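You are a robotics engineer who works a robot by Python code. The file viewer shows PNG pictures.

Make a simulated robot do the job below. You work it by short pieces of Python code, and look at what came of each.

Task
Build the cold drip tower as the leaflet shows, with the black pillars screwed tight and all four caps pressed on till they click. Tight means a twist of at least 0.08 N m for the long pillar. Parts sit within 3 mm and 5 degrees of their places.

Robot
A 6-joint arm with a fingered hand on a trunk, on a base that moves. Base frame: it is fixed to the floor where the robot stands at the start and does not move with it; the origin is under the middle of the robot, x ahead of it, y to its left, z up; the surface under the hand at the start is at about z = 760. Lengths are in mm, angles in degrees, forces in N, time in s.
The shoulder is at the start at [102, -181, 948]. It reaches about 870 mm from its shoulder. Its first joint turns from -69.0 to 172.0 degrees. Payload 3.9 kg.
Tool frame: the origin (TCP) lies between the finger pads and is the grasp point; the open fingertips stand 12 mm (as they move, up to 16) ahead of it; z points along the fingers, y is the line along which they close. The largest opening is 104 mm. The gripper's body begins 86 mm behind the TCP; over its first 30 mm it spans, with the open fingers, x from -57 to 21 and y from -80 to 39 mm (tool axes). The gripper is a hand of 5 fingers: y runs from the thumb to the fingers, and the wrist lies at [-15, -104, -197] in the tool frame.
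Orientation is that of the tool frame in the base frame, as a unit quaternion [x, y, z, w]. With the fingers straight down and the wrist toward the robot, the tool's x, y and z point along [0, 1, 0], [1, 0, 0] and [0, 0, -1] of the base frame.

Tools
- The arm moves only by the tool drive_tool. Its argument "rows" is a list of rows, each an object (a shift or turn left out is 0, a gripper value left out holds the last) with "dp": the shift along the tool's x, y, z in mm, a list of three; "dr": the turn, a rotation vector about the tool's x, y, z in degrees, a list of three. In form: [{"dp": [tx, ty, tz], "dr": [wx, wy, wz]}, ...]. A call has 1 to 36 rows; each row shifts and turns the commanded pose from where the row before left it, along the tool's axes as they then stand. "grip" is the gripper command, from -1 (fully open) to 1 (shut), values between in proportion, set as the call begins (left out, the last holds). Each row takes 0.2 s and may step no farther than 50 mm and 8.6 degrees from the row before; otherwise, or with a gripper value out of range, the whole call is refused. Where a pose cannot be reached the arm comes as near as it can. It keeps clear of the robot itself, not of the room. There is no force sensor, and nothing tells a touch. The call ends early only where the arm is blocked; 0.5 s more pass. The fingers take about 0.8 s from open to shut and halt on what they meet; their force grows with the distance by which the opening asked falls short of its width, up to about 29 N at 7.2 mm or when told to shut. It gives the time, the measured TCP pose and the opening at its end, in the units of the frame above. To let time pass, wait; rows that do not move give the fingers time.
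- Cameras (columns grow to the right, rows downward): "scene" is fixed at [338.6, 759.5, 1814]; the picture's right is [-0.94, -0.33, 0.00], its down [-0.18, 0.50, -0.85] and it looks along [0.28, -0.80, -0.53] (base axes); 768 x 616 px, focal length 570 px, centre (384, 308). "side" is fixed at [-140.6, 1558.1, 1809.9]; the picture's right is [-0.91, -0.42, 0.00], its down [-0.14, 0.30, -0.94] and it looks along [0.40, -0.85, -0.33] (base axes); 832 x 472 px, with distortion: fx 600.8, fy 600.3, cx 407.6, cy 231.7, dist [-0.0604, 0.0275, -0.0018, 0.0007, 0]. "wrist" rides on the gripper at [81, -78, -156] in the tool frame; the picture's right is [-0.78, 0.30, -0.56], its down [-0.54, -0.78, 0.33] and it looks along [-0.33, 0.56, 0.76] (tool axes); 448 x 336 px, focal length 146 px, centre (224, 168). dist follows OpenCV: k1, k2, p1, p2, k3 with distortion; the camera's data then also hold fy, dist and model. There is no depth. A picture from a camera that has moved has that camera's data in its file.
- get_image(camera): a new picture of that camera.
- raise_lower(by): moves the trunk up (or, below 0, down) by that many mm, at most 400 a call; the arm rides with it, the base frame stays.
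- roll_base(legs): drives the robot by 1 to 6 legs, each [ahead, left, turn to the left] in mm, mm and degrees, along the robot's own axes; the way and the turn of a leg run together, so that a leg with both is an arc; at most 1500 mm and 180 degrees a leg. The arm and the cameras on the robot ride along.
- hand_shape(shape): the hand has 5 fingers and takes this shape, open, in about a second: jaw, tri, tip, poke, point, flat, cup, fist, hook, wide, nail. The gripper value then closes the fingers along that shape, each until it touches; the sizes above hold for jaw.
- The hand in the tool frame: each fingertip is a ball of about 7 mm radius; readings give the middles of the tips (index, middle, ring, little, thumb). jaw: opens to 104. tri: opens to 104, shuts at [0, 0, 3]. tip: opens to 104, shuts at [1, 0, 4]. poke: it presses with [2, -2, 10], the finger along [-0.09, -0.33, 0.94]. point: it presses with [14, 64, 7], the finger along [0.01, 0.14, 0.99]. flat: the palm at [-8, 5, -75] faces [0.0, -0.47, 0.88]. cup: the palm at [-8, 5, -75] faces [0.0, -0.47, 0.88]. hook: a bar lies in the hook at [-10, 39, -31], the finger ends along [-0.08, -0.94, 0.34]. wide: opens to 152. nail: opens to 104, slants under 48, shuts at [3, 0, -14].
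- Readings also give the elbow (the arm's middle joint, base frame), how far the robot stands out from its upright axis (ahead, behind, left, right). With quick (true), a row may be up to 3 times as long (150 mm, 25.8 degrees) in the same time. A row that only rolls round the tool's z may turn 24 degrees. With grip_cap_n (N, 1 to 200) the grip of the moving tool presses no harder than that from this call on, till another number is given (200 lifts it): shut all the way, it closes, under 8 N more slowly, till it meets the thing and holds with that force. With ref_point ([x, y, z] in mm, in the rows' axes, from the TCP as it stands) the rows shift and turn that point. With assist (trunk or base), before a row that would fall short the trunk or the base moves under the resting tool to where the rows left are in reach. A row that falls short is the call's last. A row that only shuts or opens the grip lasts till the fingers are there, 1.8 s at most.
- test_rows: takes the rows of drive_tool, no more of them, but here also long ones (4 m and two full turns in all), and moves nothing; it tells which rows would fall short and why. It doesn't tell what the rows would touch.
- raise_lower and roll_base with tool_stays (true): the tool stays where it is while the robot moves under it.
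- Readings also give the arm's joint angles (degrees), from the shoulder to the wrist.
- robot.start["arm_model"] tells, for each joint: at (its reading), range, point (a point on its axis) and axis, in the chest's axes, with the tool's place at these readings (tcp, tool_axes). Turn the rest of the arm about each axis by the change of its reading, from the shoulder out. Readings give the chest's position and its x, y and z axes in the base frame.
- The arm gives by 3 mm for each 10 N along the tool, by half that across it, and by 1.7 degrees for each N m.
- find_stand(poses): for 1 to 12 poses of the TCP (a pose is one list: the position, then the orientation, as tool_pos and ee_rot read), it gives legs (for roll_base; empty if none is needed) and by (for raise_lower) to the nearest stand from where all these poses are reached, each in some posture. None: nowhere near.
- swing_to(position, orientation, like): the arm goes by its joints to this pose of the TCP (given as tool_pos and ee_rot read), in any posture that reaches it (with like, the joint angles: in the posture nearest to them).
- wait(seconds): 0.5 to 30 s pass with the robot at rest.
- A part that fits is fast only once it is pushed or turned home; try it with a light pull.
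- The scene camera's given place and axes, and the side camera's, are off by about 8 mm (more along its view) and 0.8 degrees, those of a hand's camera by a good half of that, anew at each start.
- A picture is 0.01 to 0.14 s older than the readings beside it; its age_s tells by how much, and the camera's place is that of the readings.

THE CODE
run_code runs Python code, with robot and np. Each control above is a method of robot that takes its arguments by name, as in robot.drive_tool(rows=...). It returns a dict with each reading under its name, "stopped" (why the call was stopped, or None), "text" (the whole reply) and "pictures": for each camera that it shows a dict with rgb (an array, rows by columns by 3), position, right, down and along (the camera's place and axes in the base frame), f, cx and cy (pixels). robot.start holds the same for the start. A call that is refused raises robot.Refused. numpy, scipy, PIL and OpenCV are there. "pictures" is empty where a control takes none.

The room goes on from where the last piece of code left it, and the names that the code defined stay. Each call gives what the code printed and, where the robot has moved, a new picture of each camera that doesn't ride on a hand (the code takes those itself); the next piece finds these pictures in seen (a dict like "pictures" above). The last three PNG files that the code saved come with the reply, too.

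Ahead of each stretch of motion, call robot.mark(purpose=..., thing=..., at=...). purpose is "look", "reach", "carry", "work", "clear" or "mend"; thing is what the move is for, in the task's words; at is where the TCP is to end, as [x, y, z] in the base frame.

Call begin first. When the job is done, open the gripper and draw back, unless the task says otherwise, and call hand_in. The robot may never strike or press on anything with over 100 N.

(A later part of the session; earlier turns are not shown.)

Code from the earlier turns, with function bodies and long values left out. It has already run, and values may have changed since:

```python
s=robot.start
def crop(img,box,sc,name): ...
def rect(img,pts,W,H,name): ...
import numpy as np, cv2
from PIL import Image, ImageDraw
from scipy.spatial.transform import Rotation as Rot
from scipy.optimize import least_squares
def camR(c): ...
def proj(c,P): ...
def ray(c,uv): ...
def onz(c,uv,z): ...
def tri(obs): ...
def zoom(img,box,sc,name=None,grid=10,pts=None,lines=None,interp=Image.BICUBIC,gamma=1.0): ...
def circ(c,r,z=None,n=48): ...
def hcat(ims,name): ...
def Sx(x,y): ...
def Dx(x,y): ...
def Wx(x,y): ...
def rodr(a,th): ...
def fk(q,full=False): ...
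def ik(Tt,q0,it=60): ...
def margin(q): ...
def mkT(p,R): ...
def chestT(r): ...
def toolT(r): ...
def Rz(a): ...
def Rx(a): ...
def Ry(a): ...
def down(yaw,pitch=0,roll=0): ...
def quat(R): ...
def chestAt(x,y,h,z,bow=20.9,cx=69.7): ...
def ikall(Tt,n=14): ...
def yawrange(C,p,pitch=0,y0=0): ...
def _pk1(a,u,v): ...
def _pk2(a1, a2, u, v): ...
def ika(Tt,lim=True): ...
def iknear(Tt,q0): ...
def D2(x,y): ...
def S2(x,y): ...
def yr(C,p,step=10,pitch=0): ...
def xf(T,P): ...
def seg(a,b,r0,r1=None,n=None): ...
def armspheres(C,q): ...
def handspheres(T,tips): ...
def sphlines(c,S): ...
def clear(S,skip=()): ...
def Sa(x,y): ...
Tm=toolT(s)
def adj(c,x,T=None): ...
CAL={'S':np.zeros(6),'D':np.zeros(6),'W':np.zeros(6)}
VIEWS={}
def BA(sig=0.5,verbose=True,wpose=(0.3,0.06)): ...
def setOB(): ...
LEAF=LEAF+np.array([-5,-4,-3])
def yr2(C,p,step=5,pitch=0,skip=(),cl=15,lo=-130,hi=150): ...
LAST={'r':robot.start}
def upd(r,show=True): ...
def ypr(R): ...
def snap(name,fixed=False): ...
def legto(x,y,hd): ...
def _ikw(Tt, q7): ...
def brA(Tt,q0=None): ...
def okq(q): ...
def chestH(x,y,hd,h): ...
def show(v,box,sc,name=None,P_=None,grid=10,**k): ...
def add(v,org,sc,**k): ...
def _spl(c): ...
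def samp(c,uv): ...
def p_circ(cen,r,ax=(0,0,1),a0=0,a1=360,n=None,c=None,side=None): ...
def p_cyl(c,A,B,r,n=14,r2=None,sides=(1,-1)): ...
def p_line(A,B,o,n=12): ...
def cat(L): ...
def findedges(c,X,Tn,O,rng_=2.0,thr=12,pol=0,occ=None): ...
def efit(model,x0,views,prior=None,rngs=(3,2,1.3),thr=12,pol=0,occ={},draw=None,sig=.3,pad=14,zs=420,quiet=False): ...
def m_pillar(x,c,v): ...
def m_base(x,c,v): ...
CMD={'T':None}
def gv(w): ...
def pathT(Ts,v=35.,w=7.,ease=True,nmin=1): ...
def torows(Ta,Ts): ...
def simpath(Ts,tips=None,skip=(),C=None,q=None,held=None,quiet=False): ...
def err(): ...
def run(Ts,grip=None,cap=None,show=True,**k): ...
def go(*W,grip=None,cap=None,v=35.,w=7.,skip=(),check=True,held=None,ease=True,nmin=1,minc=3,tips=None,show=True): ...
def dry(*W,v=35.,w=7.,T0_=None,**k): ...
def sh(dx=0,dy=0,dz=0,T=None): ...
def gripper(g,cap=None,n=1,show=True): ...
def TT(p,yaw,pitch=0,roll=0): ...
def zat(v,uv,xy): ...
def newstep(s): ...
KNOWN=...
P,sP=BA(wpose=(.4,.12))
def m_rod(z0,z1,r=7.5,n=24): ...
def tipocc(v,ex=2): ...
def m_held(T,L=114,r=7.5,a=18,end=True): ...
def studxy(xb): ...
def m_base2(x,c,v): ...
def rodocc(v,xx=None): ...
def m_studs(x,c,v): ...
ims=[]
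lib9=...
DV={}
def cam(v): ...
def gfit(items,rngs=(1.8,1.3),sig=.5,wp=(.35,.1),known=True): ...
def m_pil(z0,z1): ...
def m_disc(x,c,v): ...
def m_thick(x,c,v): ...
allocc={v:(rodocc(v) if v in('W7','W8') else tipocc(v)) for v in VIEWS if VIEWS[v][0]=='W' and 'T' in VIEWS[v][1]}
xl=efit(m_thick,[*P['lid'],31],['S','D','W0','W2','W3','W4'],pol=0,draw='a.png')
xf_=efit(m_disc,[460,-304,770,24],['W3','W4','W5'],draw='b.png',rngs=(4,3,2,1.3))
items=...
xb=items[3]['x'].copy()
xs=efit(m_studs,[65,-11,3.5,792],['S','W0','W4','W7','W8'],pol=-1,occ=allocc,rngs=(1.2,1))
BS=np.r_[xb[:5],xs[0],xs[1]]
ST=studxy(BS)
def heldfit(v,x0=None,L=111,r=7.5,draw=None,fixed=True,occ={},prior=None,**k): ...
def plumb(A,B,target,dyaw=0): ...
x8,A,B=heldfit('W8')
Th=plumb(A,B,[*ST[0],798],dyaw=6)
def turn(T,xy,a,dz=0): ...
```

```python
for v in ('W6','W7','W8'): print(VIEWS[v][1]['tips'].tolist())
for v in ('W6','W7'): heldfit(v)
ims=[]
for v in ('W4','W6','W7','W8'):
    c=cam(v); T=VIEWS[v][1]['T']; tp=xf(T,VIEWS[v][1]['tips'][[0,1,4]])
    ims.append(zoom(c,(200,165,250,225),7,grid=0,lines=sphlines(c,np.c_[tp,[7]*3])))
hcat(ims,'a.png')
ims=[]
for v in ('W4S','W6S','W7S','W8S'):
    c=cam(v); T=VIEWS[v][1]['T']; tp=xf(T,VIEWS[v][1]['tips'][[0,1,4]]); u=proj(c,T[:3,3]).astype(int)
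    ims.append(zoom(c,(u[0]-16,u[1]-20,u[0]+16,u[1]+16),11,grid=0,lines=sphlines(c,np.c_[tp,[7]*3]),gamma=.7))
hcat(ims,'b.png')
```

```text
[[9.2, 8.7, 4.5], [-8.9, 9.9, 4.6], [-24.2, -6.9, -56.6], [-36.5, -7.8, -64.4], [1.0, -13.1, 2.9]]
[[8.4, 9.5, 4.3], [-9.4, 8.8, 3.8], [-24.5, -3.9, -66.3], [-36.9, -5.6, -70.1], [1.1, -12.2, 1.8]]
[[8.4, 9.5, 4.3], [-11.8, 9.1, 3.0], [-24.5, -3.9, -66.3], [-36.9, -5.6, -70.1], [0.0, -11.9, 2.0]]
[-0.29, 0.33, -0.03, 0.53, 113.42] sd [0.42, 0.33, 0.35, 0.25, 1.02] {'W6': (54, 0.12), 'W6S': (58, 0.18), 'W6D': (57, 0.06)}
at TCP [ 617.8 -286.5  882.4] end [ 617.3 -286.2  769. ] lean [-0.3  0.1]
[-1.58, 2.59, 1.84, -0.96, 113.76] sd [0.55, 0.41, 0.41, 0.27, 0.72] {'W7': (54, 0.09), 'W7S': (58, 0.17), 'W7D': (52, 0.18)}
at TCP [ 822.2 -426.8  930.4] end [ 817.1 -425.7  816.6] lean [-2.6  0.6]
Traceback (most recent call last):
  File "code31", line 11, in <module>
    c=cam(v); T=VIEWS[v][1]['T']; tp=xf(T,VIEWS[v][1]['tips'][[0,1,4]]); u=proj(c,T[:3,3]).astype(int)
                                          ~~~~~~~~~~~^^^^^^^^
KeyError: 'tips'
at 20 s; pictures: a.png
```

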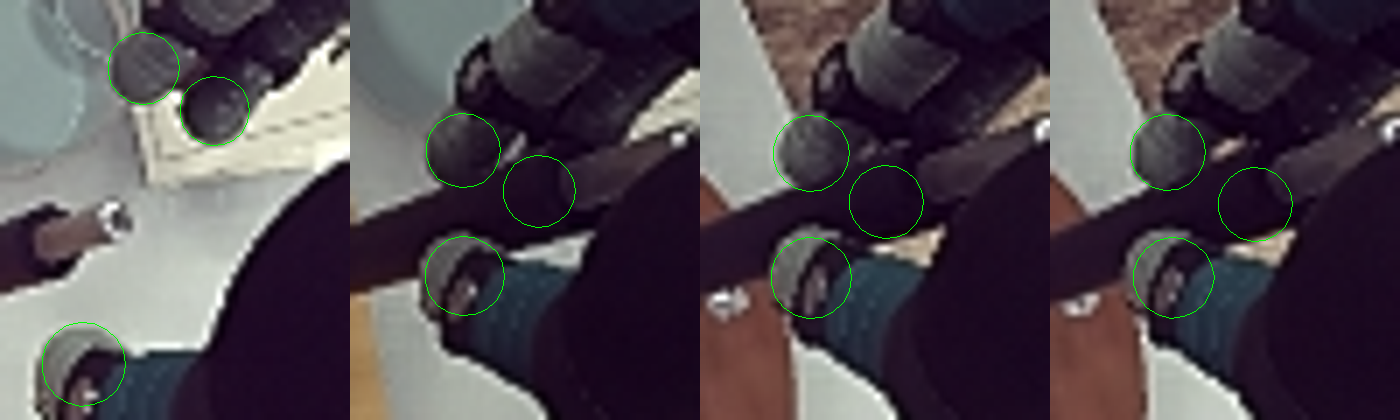

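```python
Th=plumb(A+[-.8,0,0],B,[*ST[0],798],dyaw=6)
r=go(sh(-8,4,8,Th),Th,v=18); print(r['fingertips'])
snap('W9',True)
def register(v,occ=None,quiet=False):
    """line a hand view up with the base plate"""
    c0=VIEWS[v][1]; DV[v]=np.zeros(6); o=tipocc(v) if occ is None else occ
    for rg in (2,1.3):
        c=cam(v); X,Tn,O=cat(m_base2(xb,c,v)); e,n,w=findedges(c,X,Tn,O,rg,12,1,o)
        f=lambda d: np.r_[((proj(adj(c0,CAL['W']+d),X)-e)*n).sum(1)*w/.3,d/np.r_[.4,.4,.4,.12,.12,.12]]
        DV[v]=least_squares(f,DV[v],loss='cauchy',f_scale=1.5).x
    if not quiet: print('reg',v,np.round(DV[v],2).tolist(),int((w>0).sum()),'med %.2f'%np.median(np.abs(f(DV[v])[:-6][w>0]*.3)))
register('W9',rodocc('W9'))
x9,A,B=heldfit('W9',x8,draw='a.png'); print('stud',ST[0],'off',B[:2]-ST[0])
def studview(v,p,z0,z1,r=3.5,h=12,sc=18):
    c=cam(v); u=proj(c,[*p,z1]).astype(int)
    return zoom(c,(u[0]-h,u[1]-h,u[0]+h,u[1]+h),sc,grid=0,lines=[proj(c,circ([*p,z1],r)),(proj(c,circ([*p,z0],r)),(0,0,255)),(proj(c,circ(B,7.5)),(255,255,0))],gamma=.8)
hcat([studview(v,ST[0],779,792.5) for v in ('W9','W9S','W9D')],'b.png')
```

```text
sim: n 4 ik True margin 39 elbow 45 arm 121 needle hand 104 leaflet  qend [57.0, 50.0, 0.0, 45.0, 51.0, -73.0, -35.0]
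t 21.5 pos [858.0, -452.9, 911.4] ypr [35.7, 1.8, -0.3] err [0.7, 0.1, 1.1] [0.1, 0.4, -0.3] open 7.0
[[8.4, 9.5, 4.3], [-11.8, 9.1, 3.0], [-24.5, -3.9, -66.3], [-36.9, -5.6, -70.1], [0.0, -11.9, 2.0]]
reg W9 [-0.7, 0.06, 0.24, -0.01, 0.1, -0.04] 37 med 0.07
[-2.13, 1.66, -0.02, -3.44, 112.6] sd [0.53, 0.42, 0.37, 0.26, 0.6] {'W9': (56, 0.08), 'W9S': (59, 0.17), 'W9D': (43, 0.2)}
at TCP [ 860.6 -453.7  911.5] end [ 858.6 -453.3  798.7] lean [-1.   0.2]
stud [ 859.5 -453.6] off [-1.   0.3]
at 22 s; pictures: scene, side, a.png, b.png
```

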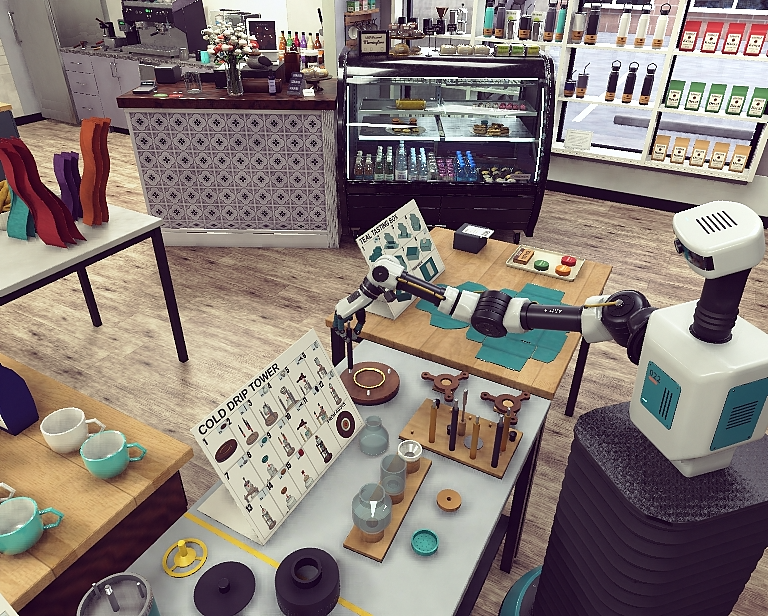

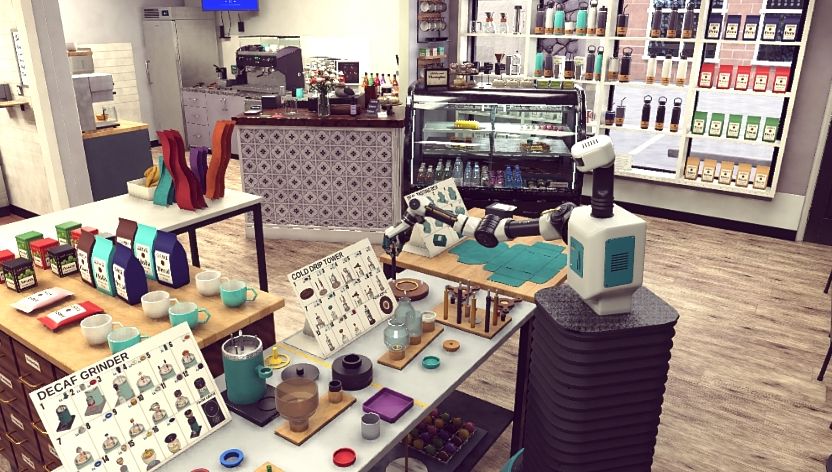

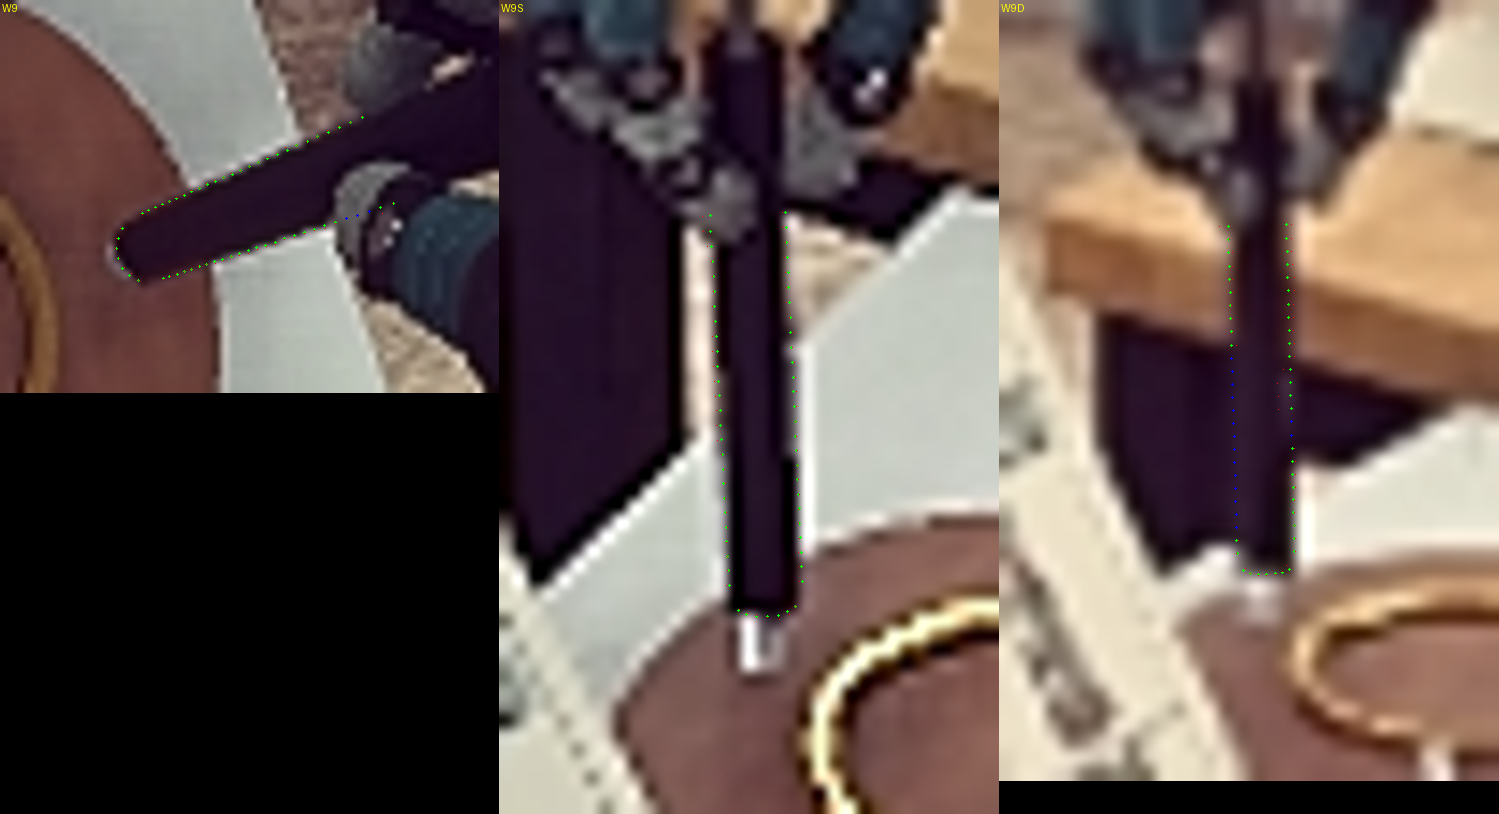

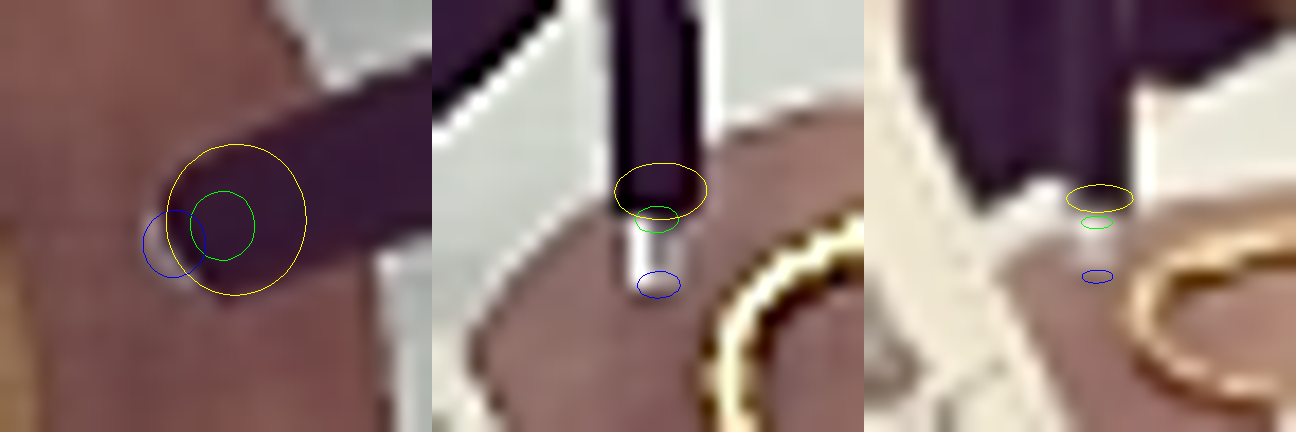

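```python
r=go(sh(.8,-.3,-3),sh(.8,-.3,-9),v=5,show=False); print(r['tool_pos'],err(),r['opening'])
e0=err()[0][2]
if e0<2.2:
    r=go(sh(dz=-4),v=4,show=False); print(r['tool_pos'],err(),r['opening'])
print(r['fingertips'])
snap('W10',True); register('W10',rodocc('W10'))
x10,A,B=heldfit('W10',x9,draw='a.png'); print('stud',ST[0],'off',B[:2]-ST[0])
hcat([studview(v,ST[0],779,792.5) for v in ('W10','W10S','W10D')],'b.png')
```

```text
[857.2, -453.9, 902.7] (array([-0.9, -0.6,  1.4]), array([ 0.1,  0.4, -0.3])) 6.3
[857.5, -454.1, 899.9] (array([-0.6, -0.8,  2.6]), array([ 0.3,  0.3, -0.3])) 6.2
[[8.9, 5.9, 2.9], [-11.4, 9.3, 3.6], [-24.5, -3.9, -66.3], [-36.9, -5.6, -70.1], [-1.3, -11.0, 1.9]]
reg W10 [-0.28, 0.18, 0.99, 0.03, 0.03, 0.01] 36 med 0.09
[-1.97, 2.88, -0.55, -2.26, 112.08] sd [0.56, 0.39, 0.41, 0.26, 0.62] {'W10': (52, 0.16), 'W10S': (59, 0.08), 'W10D': (40, 0.2)}
at TCP [ 861. -454.  900.] end [ 859.5 -453.9  787.8] lean [-0.8  0.1]
stud [ 859.5 -453.6] off [-0.  -0.3]
at 23 s; pictures: scene, side, a.png, b.png
```

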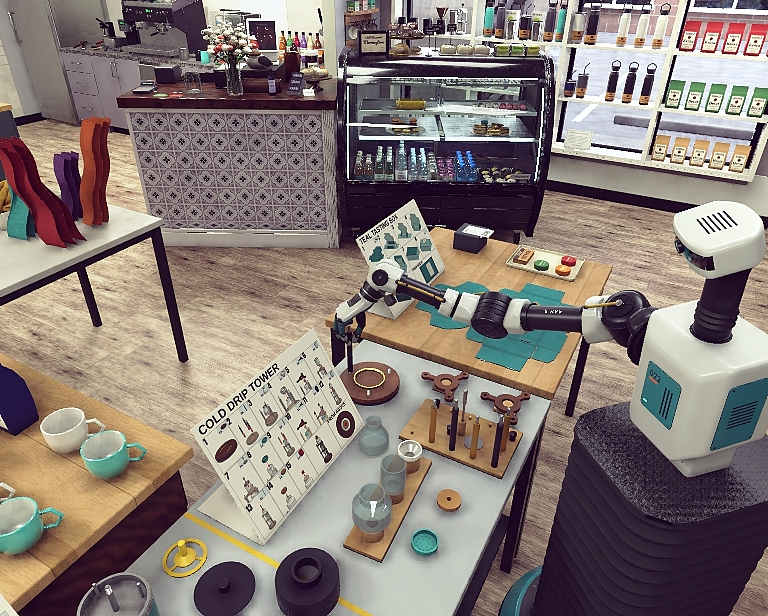

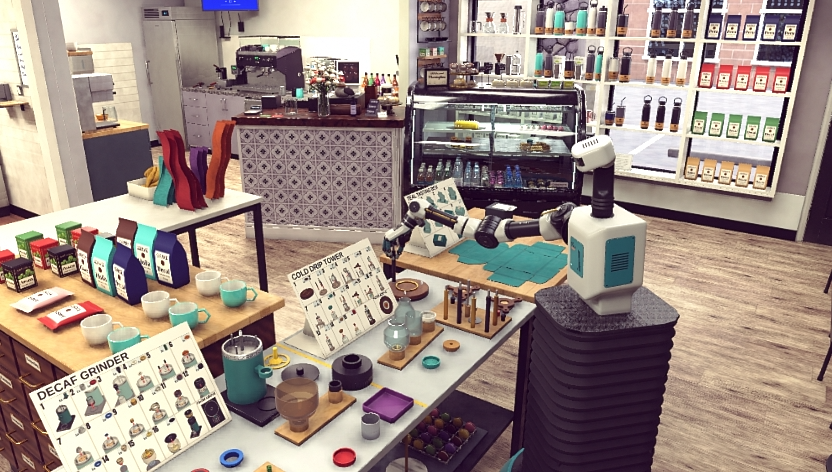

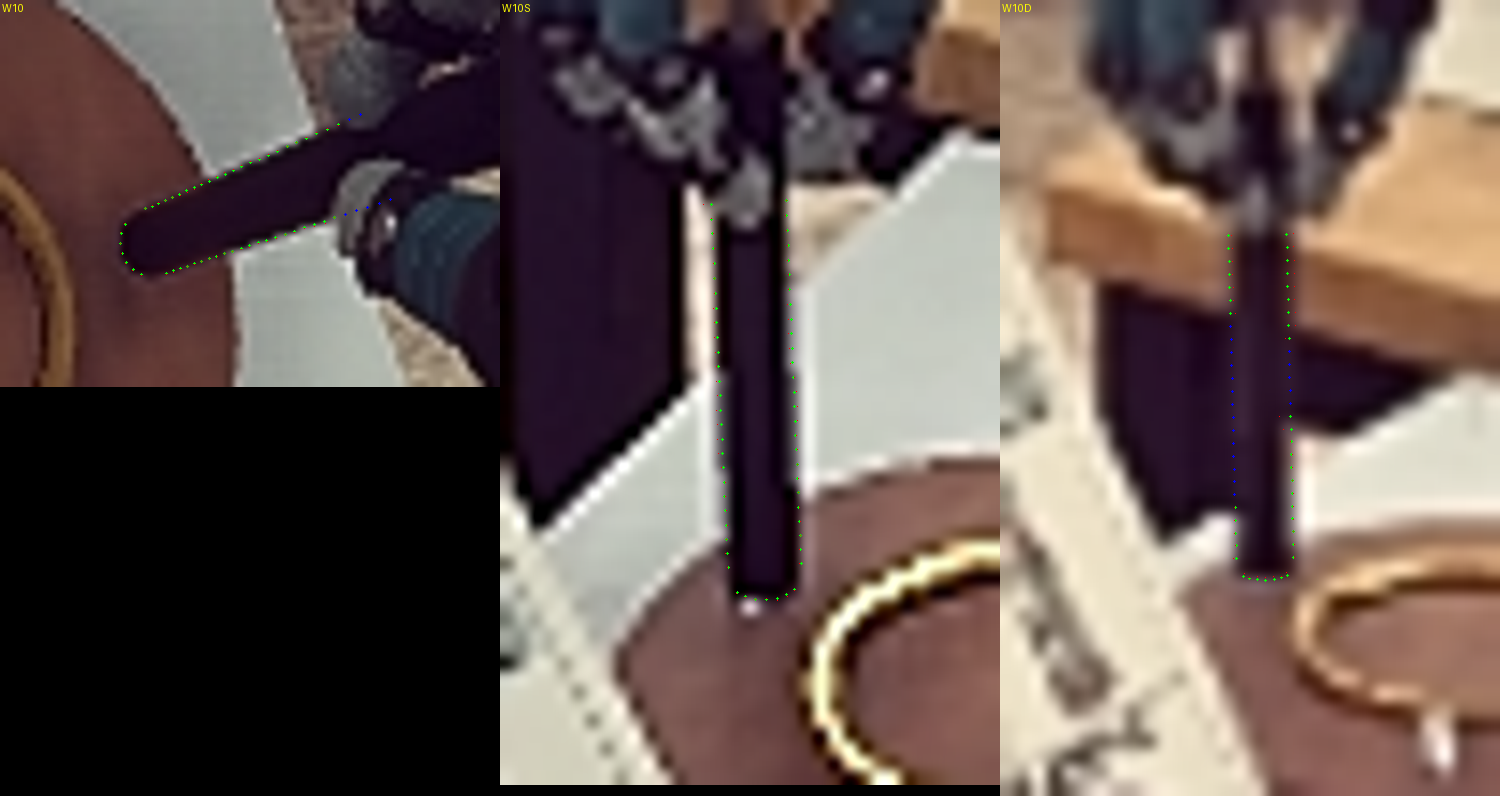

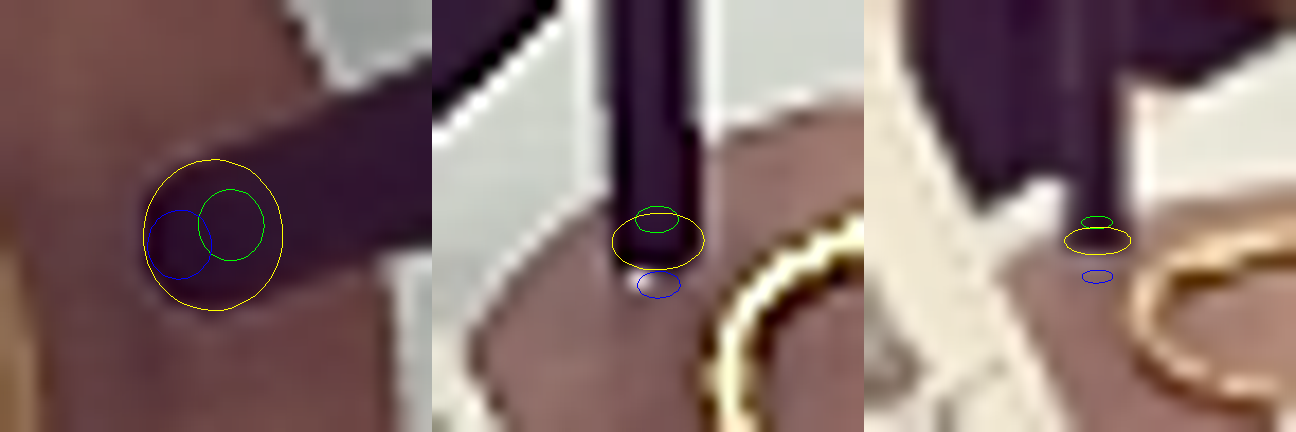

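```python
LEAF=LEAF+np.array([0,-6,0])
robot.mark(purpose='work',thing='black pillar',at=[859,-454,893])
def twist(xy,a,dz=0,step=8.3,show=True,check=True,**k):
    n=int(np.ceil(abs(a)/step)); T=CMD['T']; Ts=[turn(T,xy,a*(i+1)/n,dz*(i+1)/n) for i in range(n)]
    if check:
        ok,ca,ch,q=simpath(Ts,quiet=not show,skip=k.pop('skip',())); assert ok and ca>5 and ch>3
    return run(Ts,show=show,**k)
r=twist(ST[0],-85,-1); print(r['fingertips'])
snap('W11',True); register('W11',rodocc('W11'))
x11,A,B=heldfit('W11',x10,draw='a.png'); print('stud',ST[0],'off',B[:2]-ST[0])
hcat([studview(v,ST[0],779,792.5) for v in ('W11','W11S','W11D')],'b.png')
```

```text
sim: n 11 ik True margin 36 elbow 40 arm 50 needle hand 24 leaflet  qend [59.0, 33.0, 0.0, 40.0, -15.0, -79.0, 60.0]
t 25.7 pos [858.9, -453.5, 898.2] ypr [-49.1, 1.9, -0.6] err [-0.8, -1.3, 1.9] [0.2, 0.1, -0.1] open 6.4
[[8.8, 8.0, 4.3], [-11.3, 8.2, 2.8], [-24.5, -3.9, -66.3], [-36.9, -5.6, -70.1], [6.3, -9.3, 1.9]]
reg W11 [-0.31, -0.3, 0.0, -0.18, 0.14, -0.07] 49 med 0.10
[1.47, -0.81, 1.85, -3.41, 110.05] sd [0.68, 0.86, 0.33, 0.41, 0.75] {'W11': (56, 0.09), 'W11S': (59, 0.17), 'W11D': (38, 0.19)}
at TCP [ 859.5 -451.9  898.2] end [ 859.6 -453.1  788.1] lean [ 0.1 -0.6]
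stud [ 859.5 -453.6] off [0.1 0.5]
at 26 s; pictures: scene, side, a.png, b.png
```

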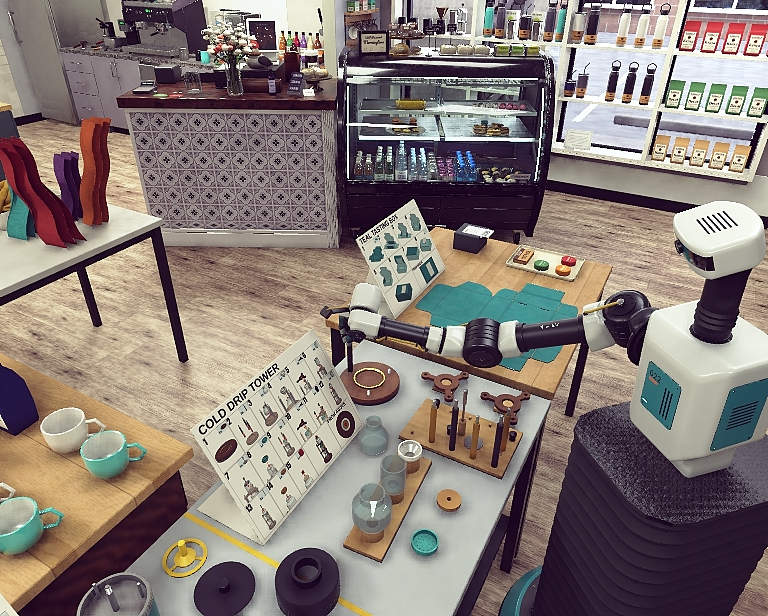

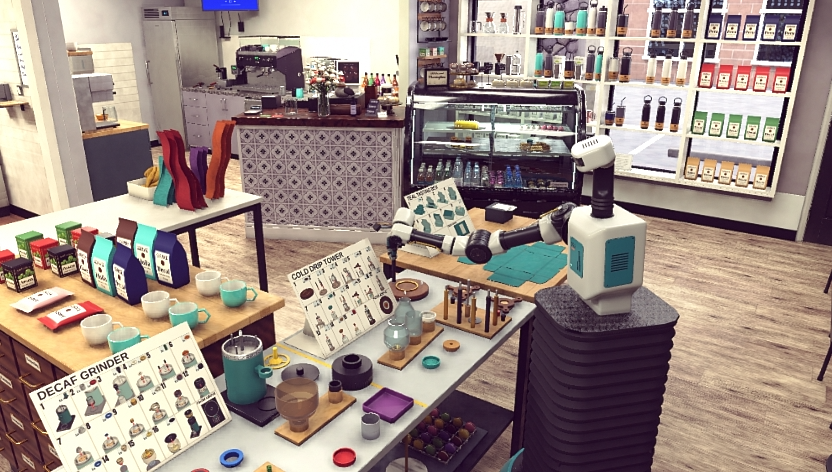

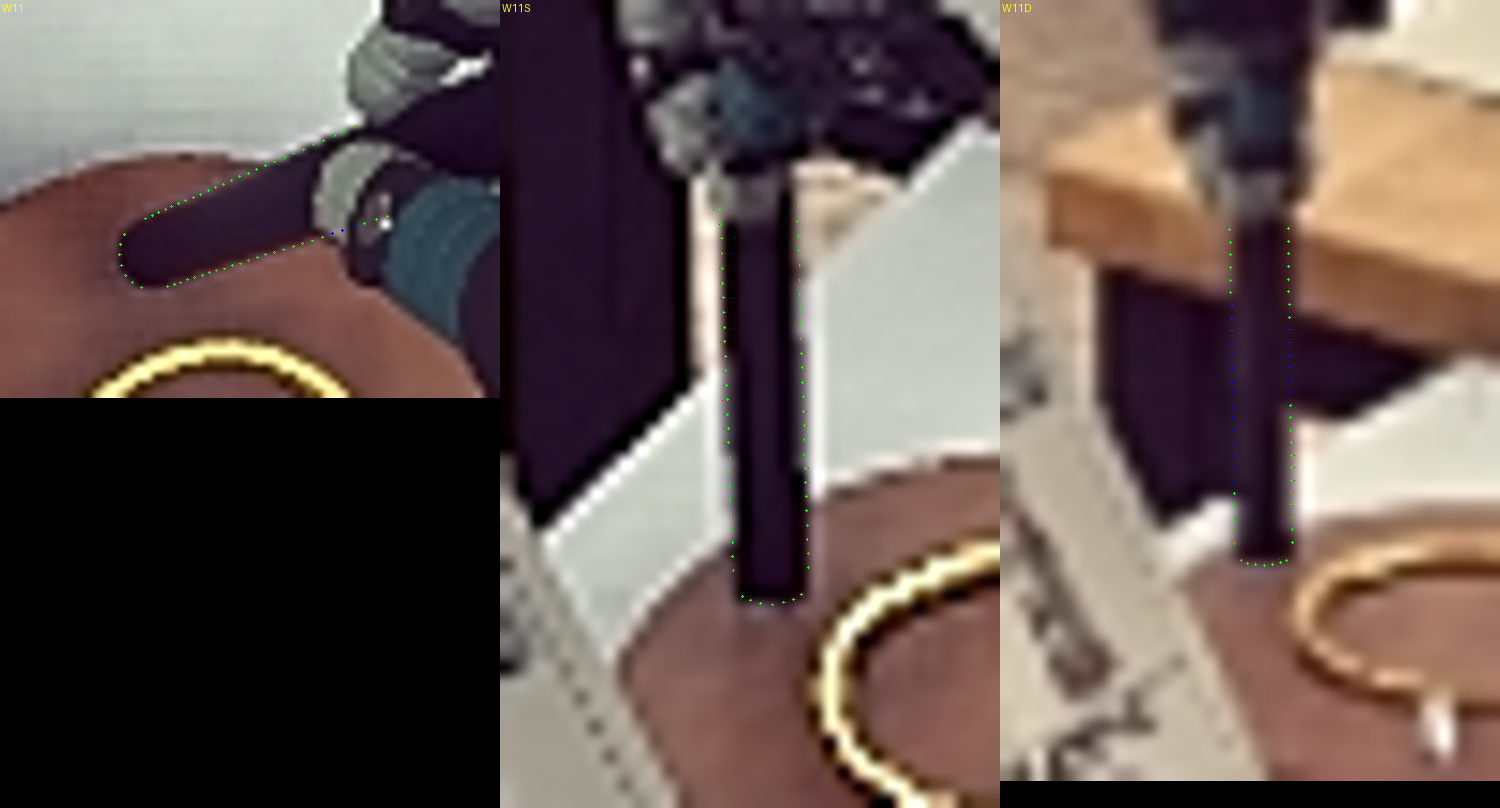

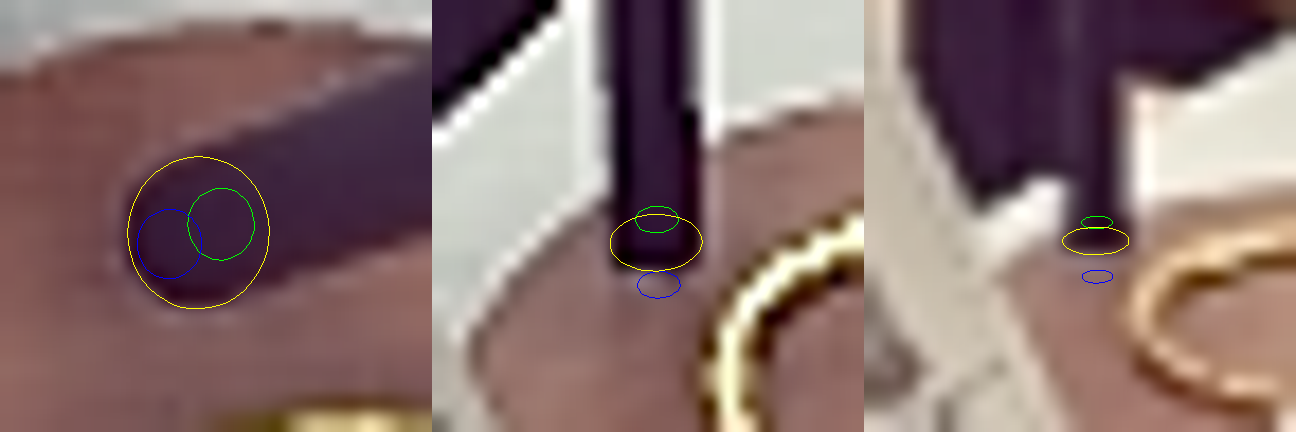

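```python
r=gripper(gv(26)); print(r['fingertips'])
snap('W12',True)
r=go(TT([*ST[0],897],38),w=8.4,skip=()); print(r['fingertips'])
snap('W13',True)
def m_stand(L=138,r=7.5,top=True,lo=3,hi=100):
    """x: foot x,y,z, top x,y (at L above the foot)"""
    def m(x,c,v):
        B=np.array(x[:3]); A=np.array([x[3],x[4],x[2]+L]); ax=(A-B)/np.linalg.norm(A-B)
        o=[p_cyl(c,B+ax*lo,B+ax*hi,r,24),p_circ(B,r,ax,c=c,side='near',a1=60,n=7)]
        return o
    return m
for v in ('W12','W13'):
    register(v); x=efit(m_stand(),[*ST[0],788,*ST[0]],[v,v+'S',v+'D'],pol=1,thr=8)
hcat([show('W12',(175,165,265,225),8,gamma=.7),show('W13',(175,165,265,225),8,gamma=.7)],'a.png')
hcat([show(v,(335,325,370,380),9,gamma=.7,grid=0,interp=Image.NEAREST) for v in ('W10S','W11S','W12S','W13S')],'b.png')
hcat([show(v,(375,235,410,290),9,gamma=.7,grid=0,interp=Image.NEAREST) for v in ('W10D','W11D','W12D','W13D')],'c.png')
```

```text
t 27.7 pos [860.6, -452.4, 896.7] ypr [-49.0, 1.7, -0.6] err [0.9, -0.2, 0.4] [0.3, 0.3, -0.0] open 28.2
[[9.5, 20.2, 4.0], [-9.3, 19.5, 3.9], [-24.4, -6.7, -55.9], [-35.8, -7.4, -61.8], [0.4, -20.7, 2.4]]
sim: n 12 ik True margin 26 elbow 28 arm 49 needle hand 29 leaflet  qend [68.0, 47.0, 0.0, 28.0, 45.0, -72.0, -45.0]
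t 30.6 pos [861.8, -454.6, 898.2] ypr [37.9, -0.1, 0.1] err [2.3, -1.0, 1.2] [0.1, 0.1, -0.1] open 28.2
[[9.5, 20.2, 4.0], [-9.3, 19.5, 3.9], [-24.4, -6.7, -55.9], [-37.3, -8.4, -62.3], [0.4, -20.7, 2.4]]
reg W12 [-0.3, -0.39, -0.14, -0.12, 0.15, -0.08] 48 med 0.09
[859.57, -452.89, 788.07, 859.88, -453.07] sd [0.21, 0.52, 0.73, 0.31, 1.32] {'W12': (55, 0.09), 'W12S': (51, 0.14), 'W12D': (35, 0.17)}
reg W13 [-1.09, -0.05, 0.32, -0.06, 0.05, -0.05] 38 med 0.07
[859.5, -453.92, 787.45, 860.76, -453.97] sd [0.34, 0.27, 0.64, 0.64, 0.36] {'W13': (55, 0.08), 'W13S': (55, 0.08), 'W13D': (39, 0.17)}
at 31 s; pictures: scene, side, a.png, b.png, c.png
```

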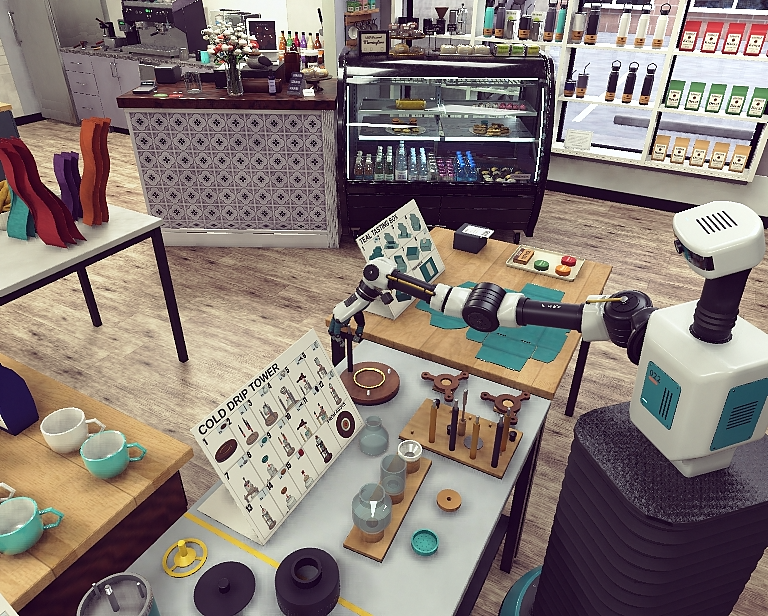

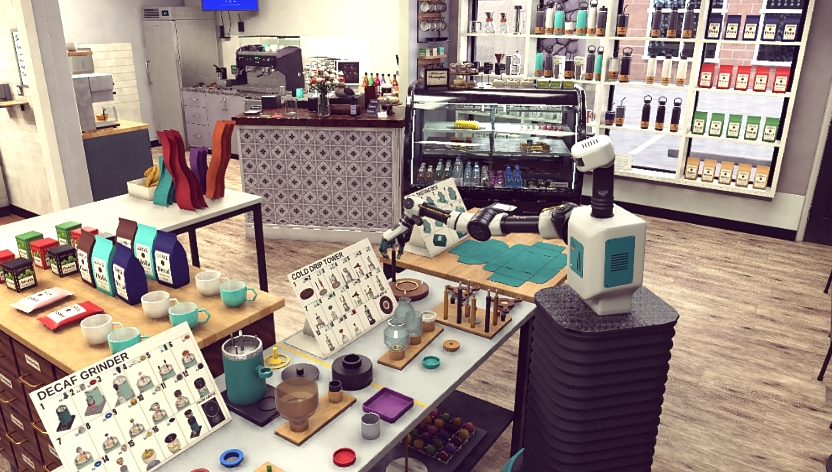

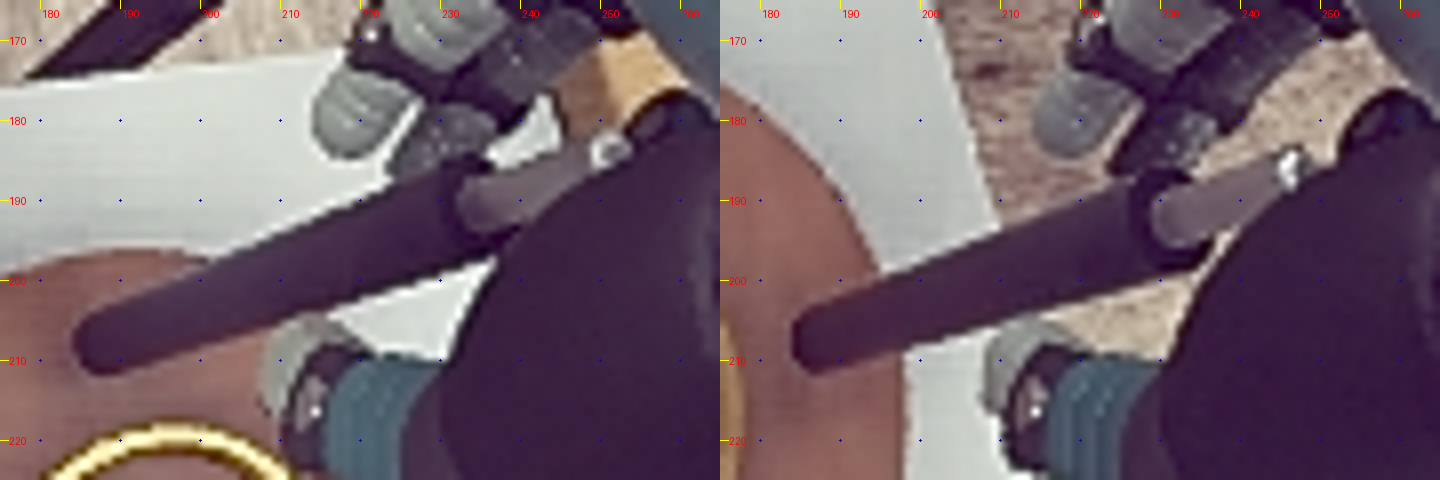

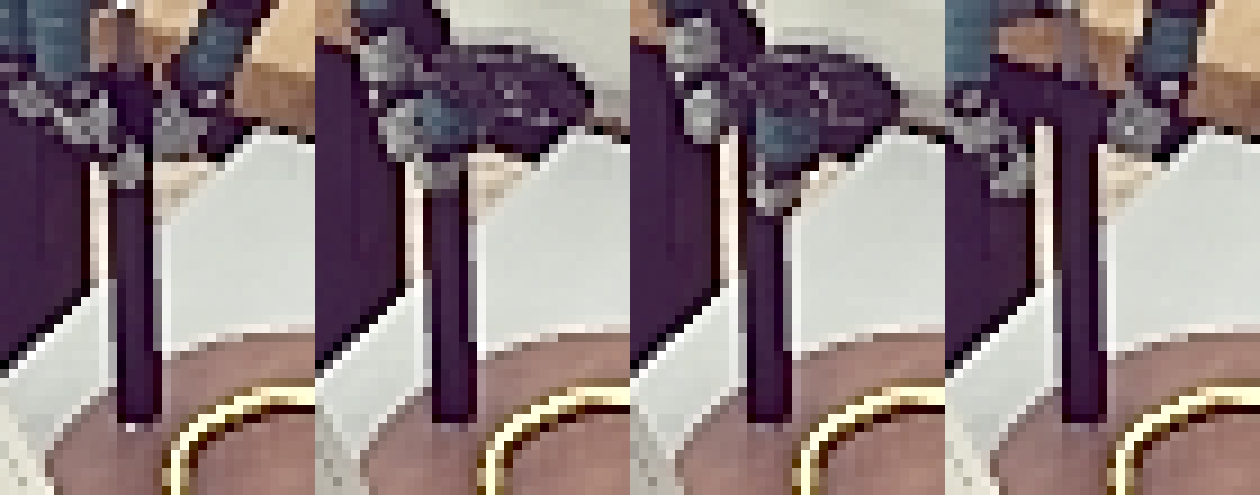

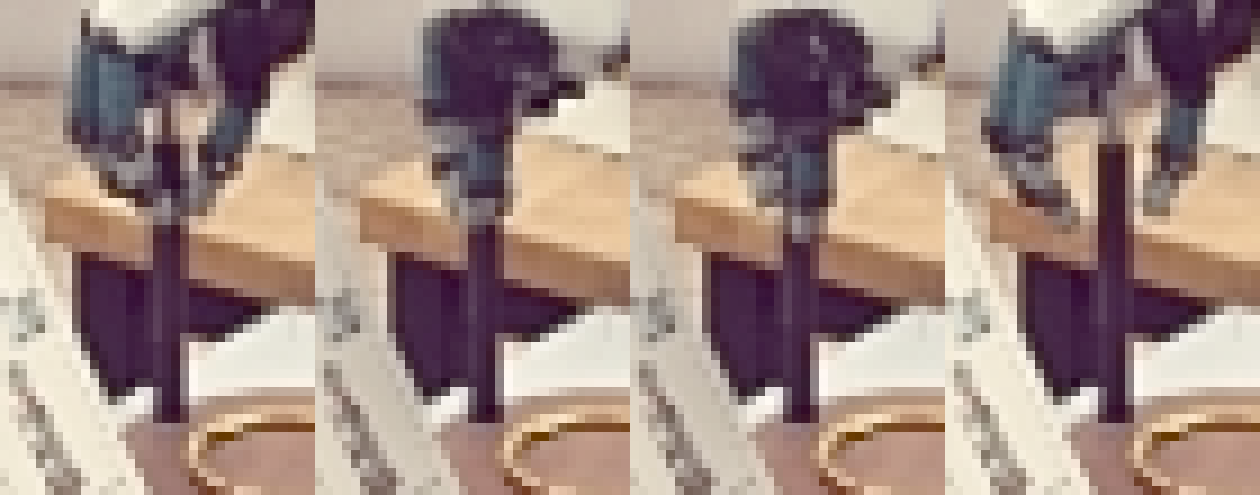

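```python
def m_top(xy,rs=4,rb=7.5,hs=24):
    def m(x,c,v):
        return [p_circ([x[1],x[2],x[0]],rs,c=c,side='far',a1=80,n=10),p_cyl(c,[x[1],x[2],x[0]-hs+8],[x[1],x[2],x[0]-2],rs,8,sides=(1,)),p_cyl(c,[x[1],x[2],x[0]-hs+8],[x[1],x[2],x[0]-2],rs,8,sides=(-1,)),
                p_circ([x[1],x[2],x[0]-hs],rs,c=c,side='near',a1=75,n=10),p_cyl(c,[x[1],x[2],x[0]-hs-100],[x[1],x[2],x[0]-hs-5],rb,20)]
    return m
def height(v,xy,z0,draw=None,reg=True):
    if reg: register(v,quiet=True)
    return efit(m_top(xy),[z0,*xy],[v],prior=[10,.3,.3],thr=7,draw=draw,rngs=(3,2,1.3,1),pad=4)
height('W5',(617.75,-285.7),930,'a.png',False); height('W4',(617.75,-285.7),930,None,False)
height('W12',ST[0],949,'b.png'); height('W13',ST[0],949)
def rollto(yaw,xy=None,z=None,step=14,show=False,**k):
    T=CMD['T']; y0=ypr(T[:3,:3])[0]; n=int(np.ceil(abs(yaw-y0)/step))+1; wt=np.ones(n); wt[0]=wt[-1]=.5; f=np.cumsum(wt)/wt.sum()
    Ts=[mkT(T[:3,3],Rz((yaw-y0)*t)@T[:3,:3]) for t in f]
    ok,ca,ch,q=simpath(Ts,quiet=True,skip=k.pop('skip',())); assert ok and ca>5 and ch>3,(ok,ca,ch)
    return run(Ts,show=show,**k)
def tell(tag=''):
    r=LAST['r']; e=err(); print(tag,'t',r['time'],r['tool_pos'],'yaw %.1f'%ypr(toolT(r)[:3,:3])[0],'err',e[0].round(1).tolist(),'%.2f'%e[1][2],'open',r['opening'],[r['fingertips'][i] for i in (0,1,4)])
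r=run([sh(-1.2,.5,0)],grip=gv(26),show=False); tell('centre')
gripper(1,cap=12,show=False); tell('shut')
rollto(-50,step=11); tell('turned')
gripper(gv(24),show=False); tell('open')
snap('W14',True); height('W14',ST[0],949,'c.png')
```

```text
[933.34, 614.89, -285.61] sd [1.17, 1.14, 0.08] {'W5': (73, 0.13)}
[929.84, 617.56, -285.61] sd [1.09, 0.54, 0.1] {'W4': (76, 0.12)}
[946.93, 859.62, -453.49] sd [0.68, 0.12, 0.48] {'W12': (63, 0.2)}
[945.44, 859.4, -453.88] sd [0.65, 0.47, 0.11] {'W13': (67, 0.11)}
centre t 31.2 [861.3, -454.8, 898.1] yaw 38.0 err [3.0, -1.7, 1.1] 0.05 open 28.2 [[9.5, 20.2, 4.0], [-9.3, 19.5, 3.9], [0.4, -20.7, 2.4]]
shut t 32.9 [860.1, -454.8, 897.7] yaw 38.0 err [1.8, -1.7, 0.7] 0.05 open 9.7 [[9.6, 8.9, 4.7], [-8.4, 8.2, 3.8], [-0.2, -14.3, 1.9]]
turned t 35.1 [859.1, -453.8, 898.0] yaw -50.1 err [0.8, -0.7, 1.0] -0.12 open 8.5 [[9.6, 8.9, 4.7], [-8.4, 8.2, 3.8], [0.3, -13.6, 1.8]]
open t 36.5 [857.3, -452.6, 898.3] yaw -49.9 err [-1.0, 0.5, 1.3] 0.13 open 24.6 [[8.7, 18.6, 4.4], [-8.9, 20.7, 3.7], [-0.1, -20.2, 2.8]]
[945.45, 859.69, -453.62] sd [0.61, 0.11, 0.43] {'W14': (69, 0.16)}
at 36 s; pictures: scene, side, a.png, b.png, c.png
```

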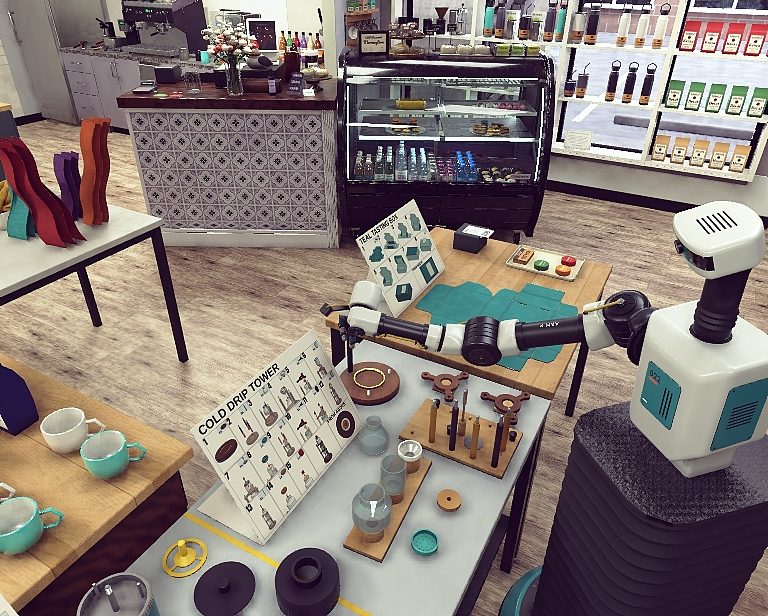

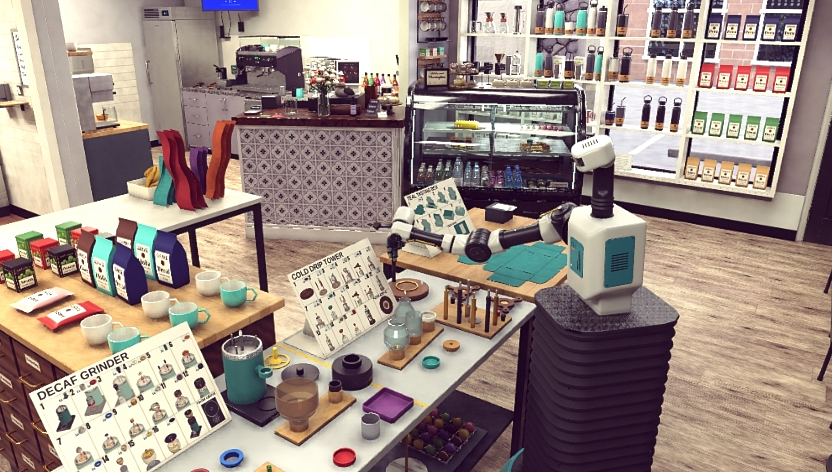

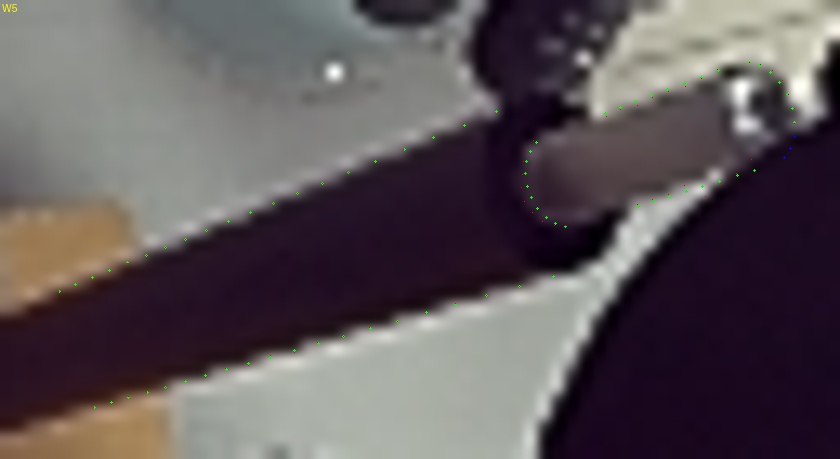

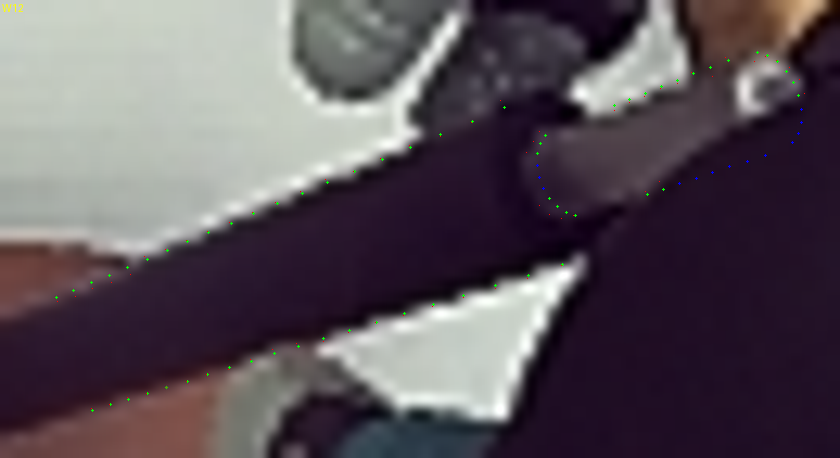

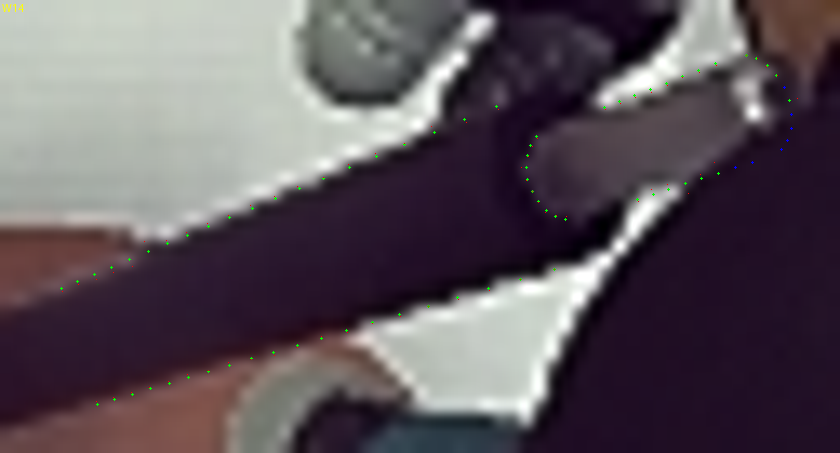

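```python
def foot(v,xy,z0=786,quiet=True):
    m=lambda x,c,v_:[p_circ([xy[0],xy[1],x[0]],7.5,c=c,side='near',a1=55,n=9)]
    return [round(float(efit(m,[z0],[v+k],pol=1,thr=6,quiet=True,rngs=(2,1.3,1))[0]),1) for k in ('S','D','')]
for v in ('W10','W11','W12','W13','W14'): print(v,foot(v,ST[0]))
def stroke(xy,y0,y1,z,name,cap=12,dz=-1.,z0=946,op=24):
    T=CMD['T']; T2=mkT([xy[0],xy[1],z],T[:3,:3])
    if np.linalg.norm(T2[:3,3]-T[:3,3])>.2: run([T2],show=False)
    rollto(y0,step=16); tell('back')
    gripper(1,cap=cap,show=False); tell('shut')
    if dz: run([sh(dz=dz)],show=False)
    rollto(y1,step=11); tell('turned')
    snap(name+'h')
    gripper(gv(op),show=False); tell('open')
    snap(name,True); h=height(name,xy,z0); print('foot',foot(name,xy))
stroke(ST[0]+[-.5,.3],37,-50,896,'W15')
stroke(ST[0]+[-.5,.3],37,-50,895,'W16')
hcat([show(v,(340,355,365,380),14,gamma=.7,grid=0,interp=Image.NEAREST) for v in ('W12S','W14S','W15S','W16S')],'b.png')
hcat([show(v,(380,265,405,290),14,gamma=.7,grid=0,interp=Image.NEAREST) for v in ('W12D','W14D','W15D','W16D')],'c.png')
```

```text
W10 [787.9, 788.5, 787.2]
W11 [787.3, 788.5, 786.2]
W12 [787.4, 788.5, 785.7]
W13 [787.4, 788.5, 786.8]
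W14 [785.6, 788.4, 786.2]
back t 39.7 [858.4, -454.3, 896.7] yaw 37.0 err [-0.6, -1.0, 0.7] 0.02 open 24.5 [[8.7, 18.6, 4.4], [-9.0, 18.9, 3.9], [-0.1, -20.2, 2.8]]
shut t 41.3 [858.0, -454.4, 896.4] yaw 37.0 err [-1.0, -1.1, 0.4] 0.02 open 7.8 [[8.9, 9.5, 4.0], [-9.9, 10.8, 4.2], [0.1, -12.3, 3.7]]
turned t 44.2 [856.9, -452.3, 896.7] yaw -50.3 err [-2.1, 1.0, 1.7] -0.27 open 8.3 [[8.9, 9.5, 4.0], [-8.9, 10.5, 3.9], [-0.3, -10.7, 2.5]]
open t 46.3 [859.1, -453.5, 896.5] yaw -50.1 err [0.1, -0.2, 1.5] -0.12 open 24.8 [[8.1, 19.1, 4.3], [-8.6, 19.3, 3.8], [0.0, -21.6, 2.9]]
[945.34, 859.32, -453.26] sd [0.7, 0.12, 0.44] {'W15': (66, 0.13)}
foot [785.7, 786.3, 786.4]
back t 48.8 [859.2, -453.6, 896.7] yaw 37.0 err [0.2, -0.3, 1.7] 0.02 open 24.8 [[8.1, 19.1, 4.3], [-8.6, 19.3, 3.8], [0.0, -21.6, 2.9]]
shut t 50.2 [859.1, -453.2, 896.0] yaw 37.0 err [0.1, 0.1, 1.0] 0.02 open 10.8 [[8.4, 9.4, 3.3], [-8.7, 9.6, 3.8], [0.1, -13.9, 3.2]]
turned t 53.1 [857.9, -452.2, 895.5] yaw -50.6 err [-1.1, 1.1, 1.5] -0.59 open 8.6 [[8.6, 9.5, 3.7], [-8.8, 9.5, 3.5], [1.0, -12.6, 2.2]]
open t 55.1 [858.5, -453.7, 895.1] yaw -50.0 err [-0.5, -0.4, 1.1] -0.01 open 25.9 [[8.2, 18.6, 4.4], [-7.7, 19.3, 4.4], [0.4, -19.9, 3.1]]
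[945.49, 859.31, -453.36] sd [0.62, 0.12, 0.43] {'W16': (68, 0.23)}
foot [785.7, 785.6, 786.5]
at 55 s; pictures: scene, side, b.png, c.png
```

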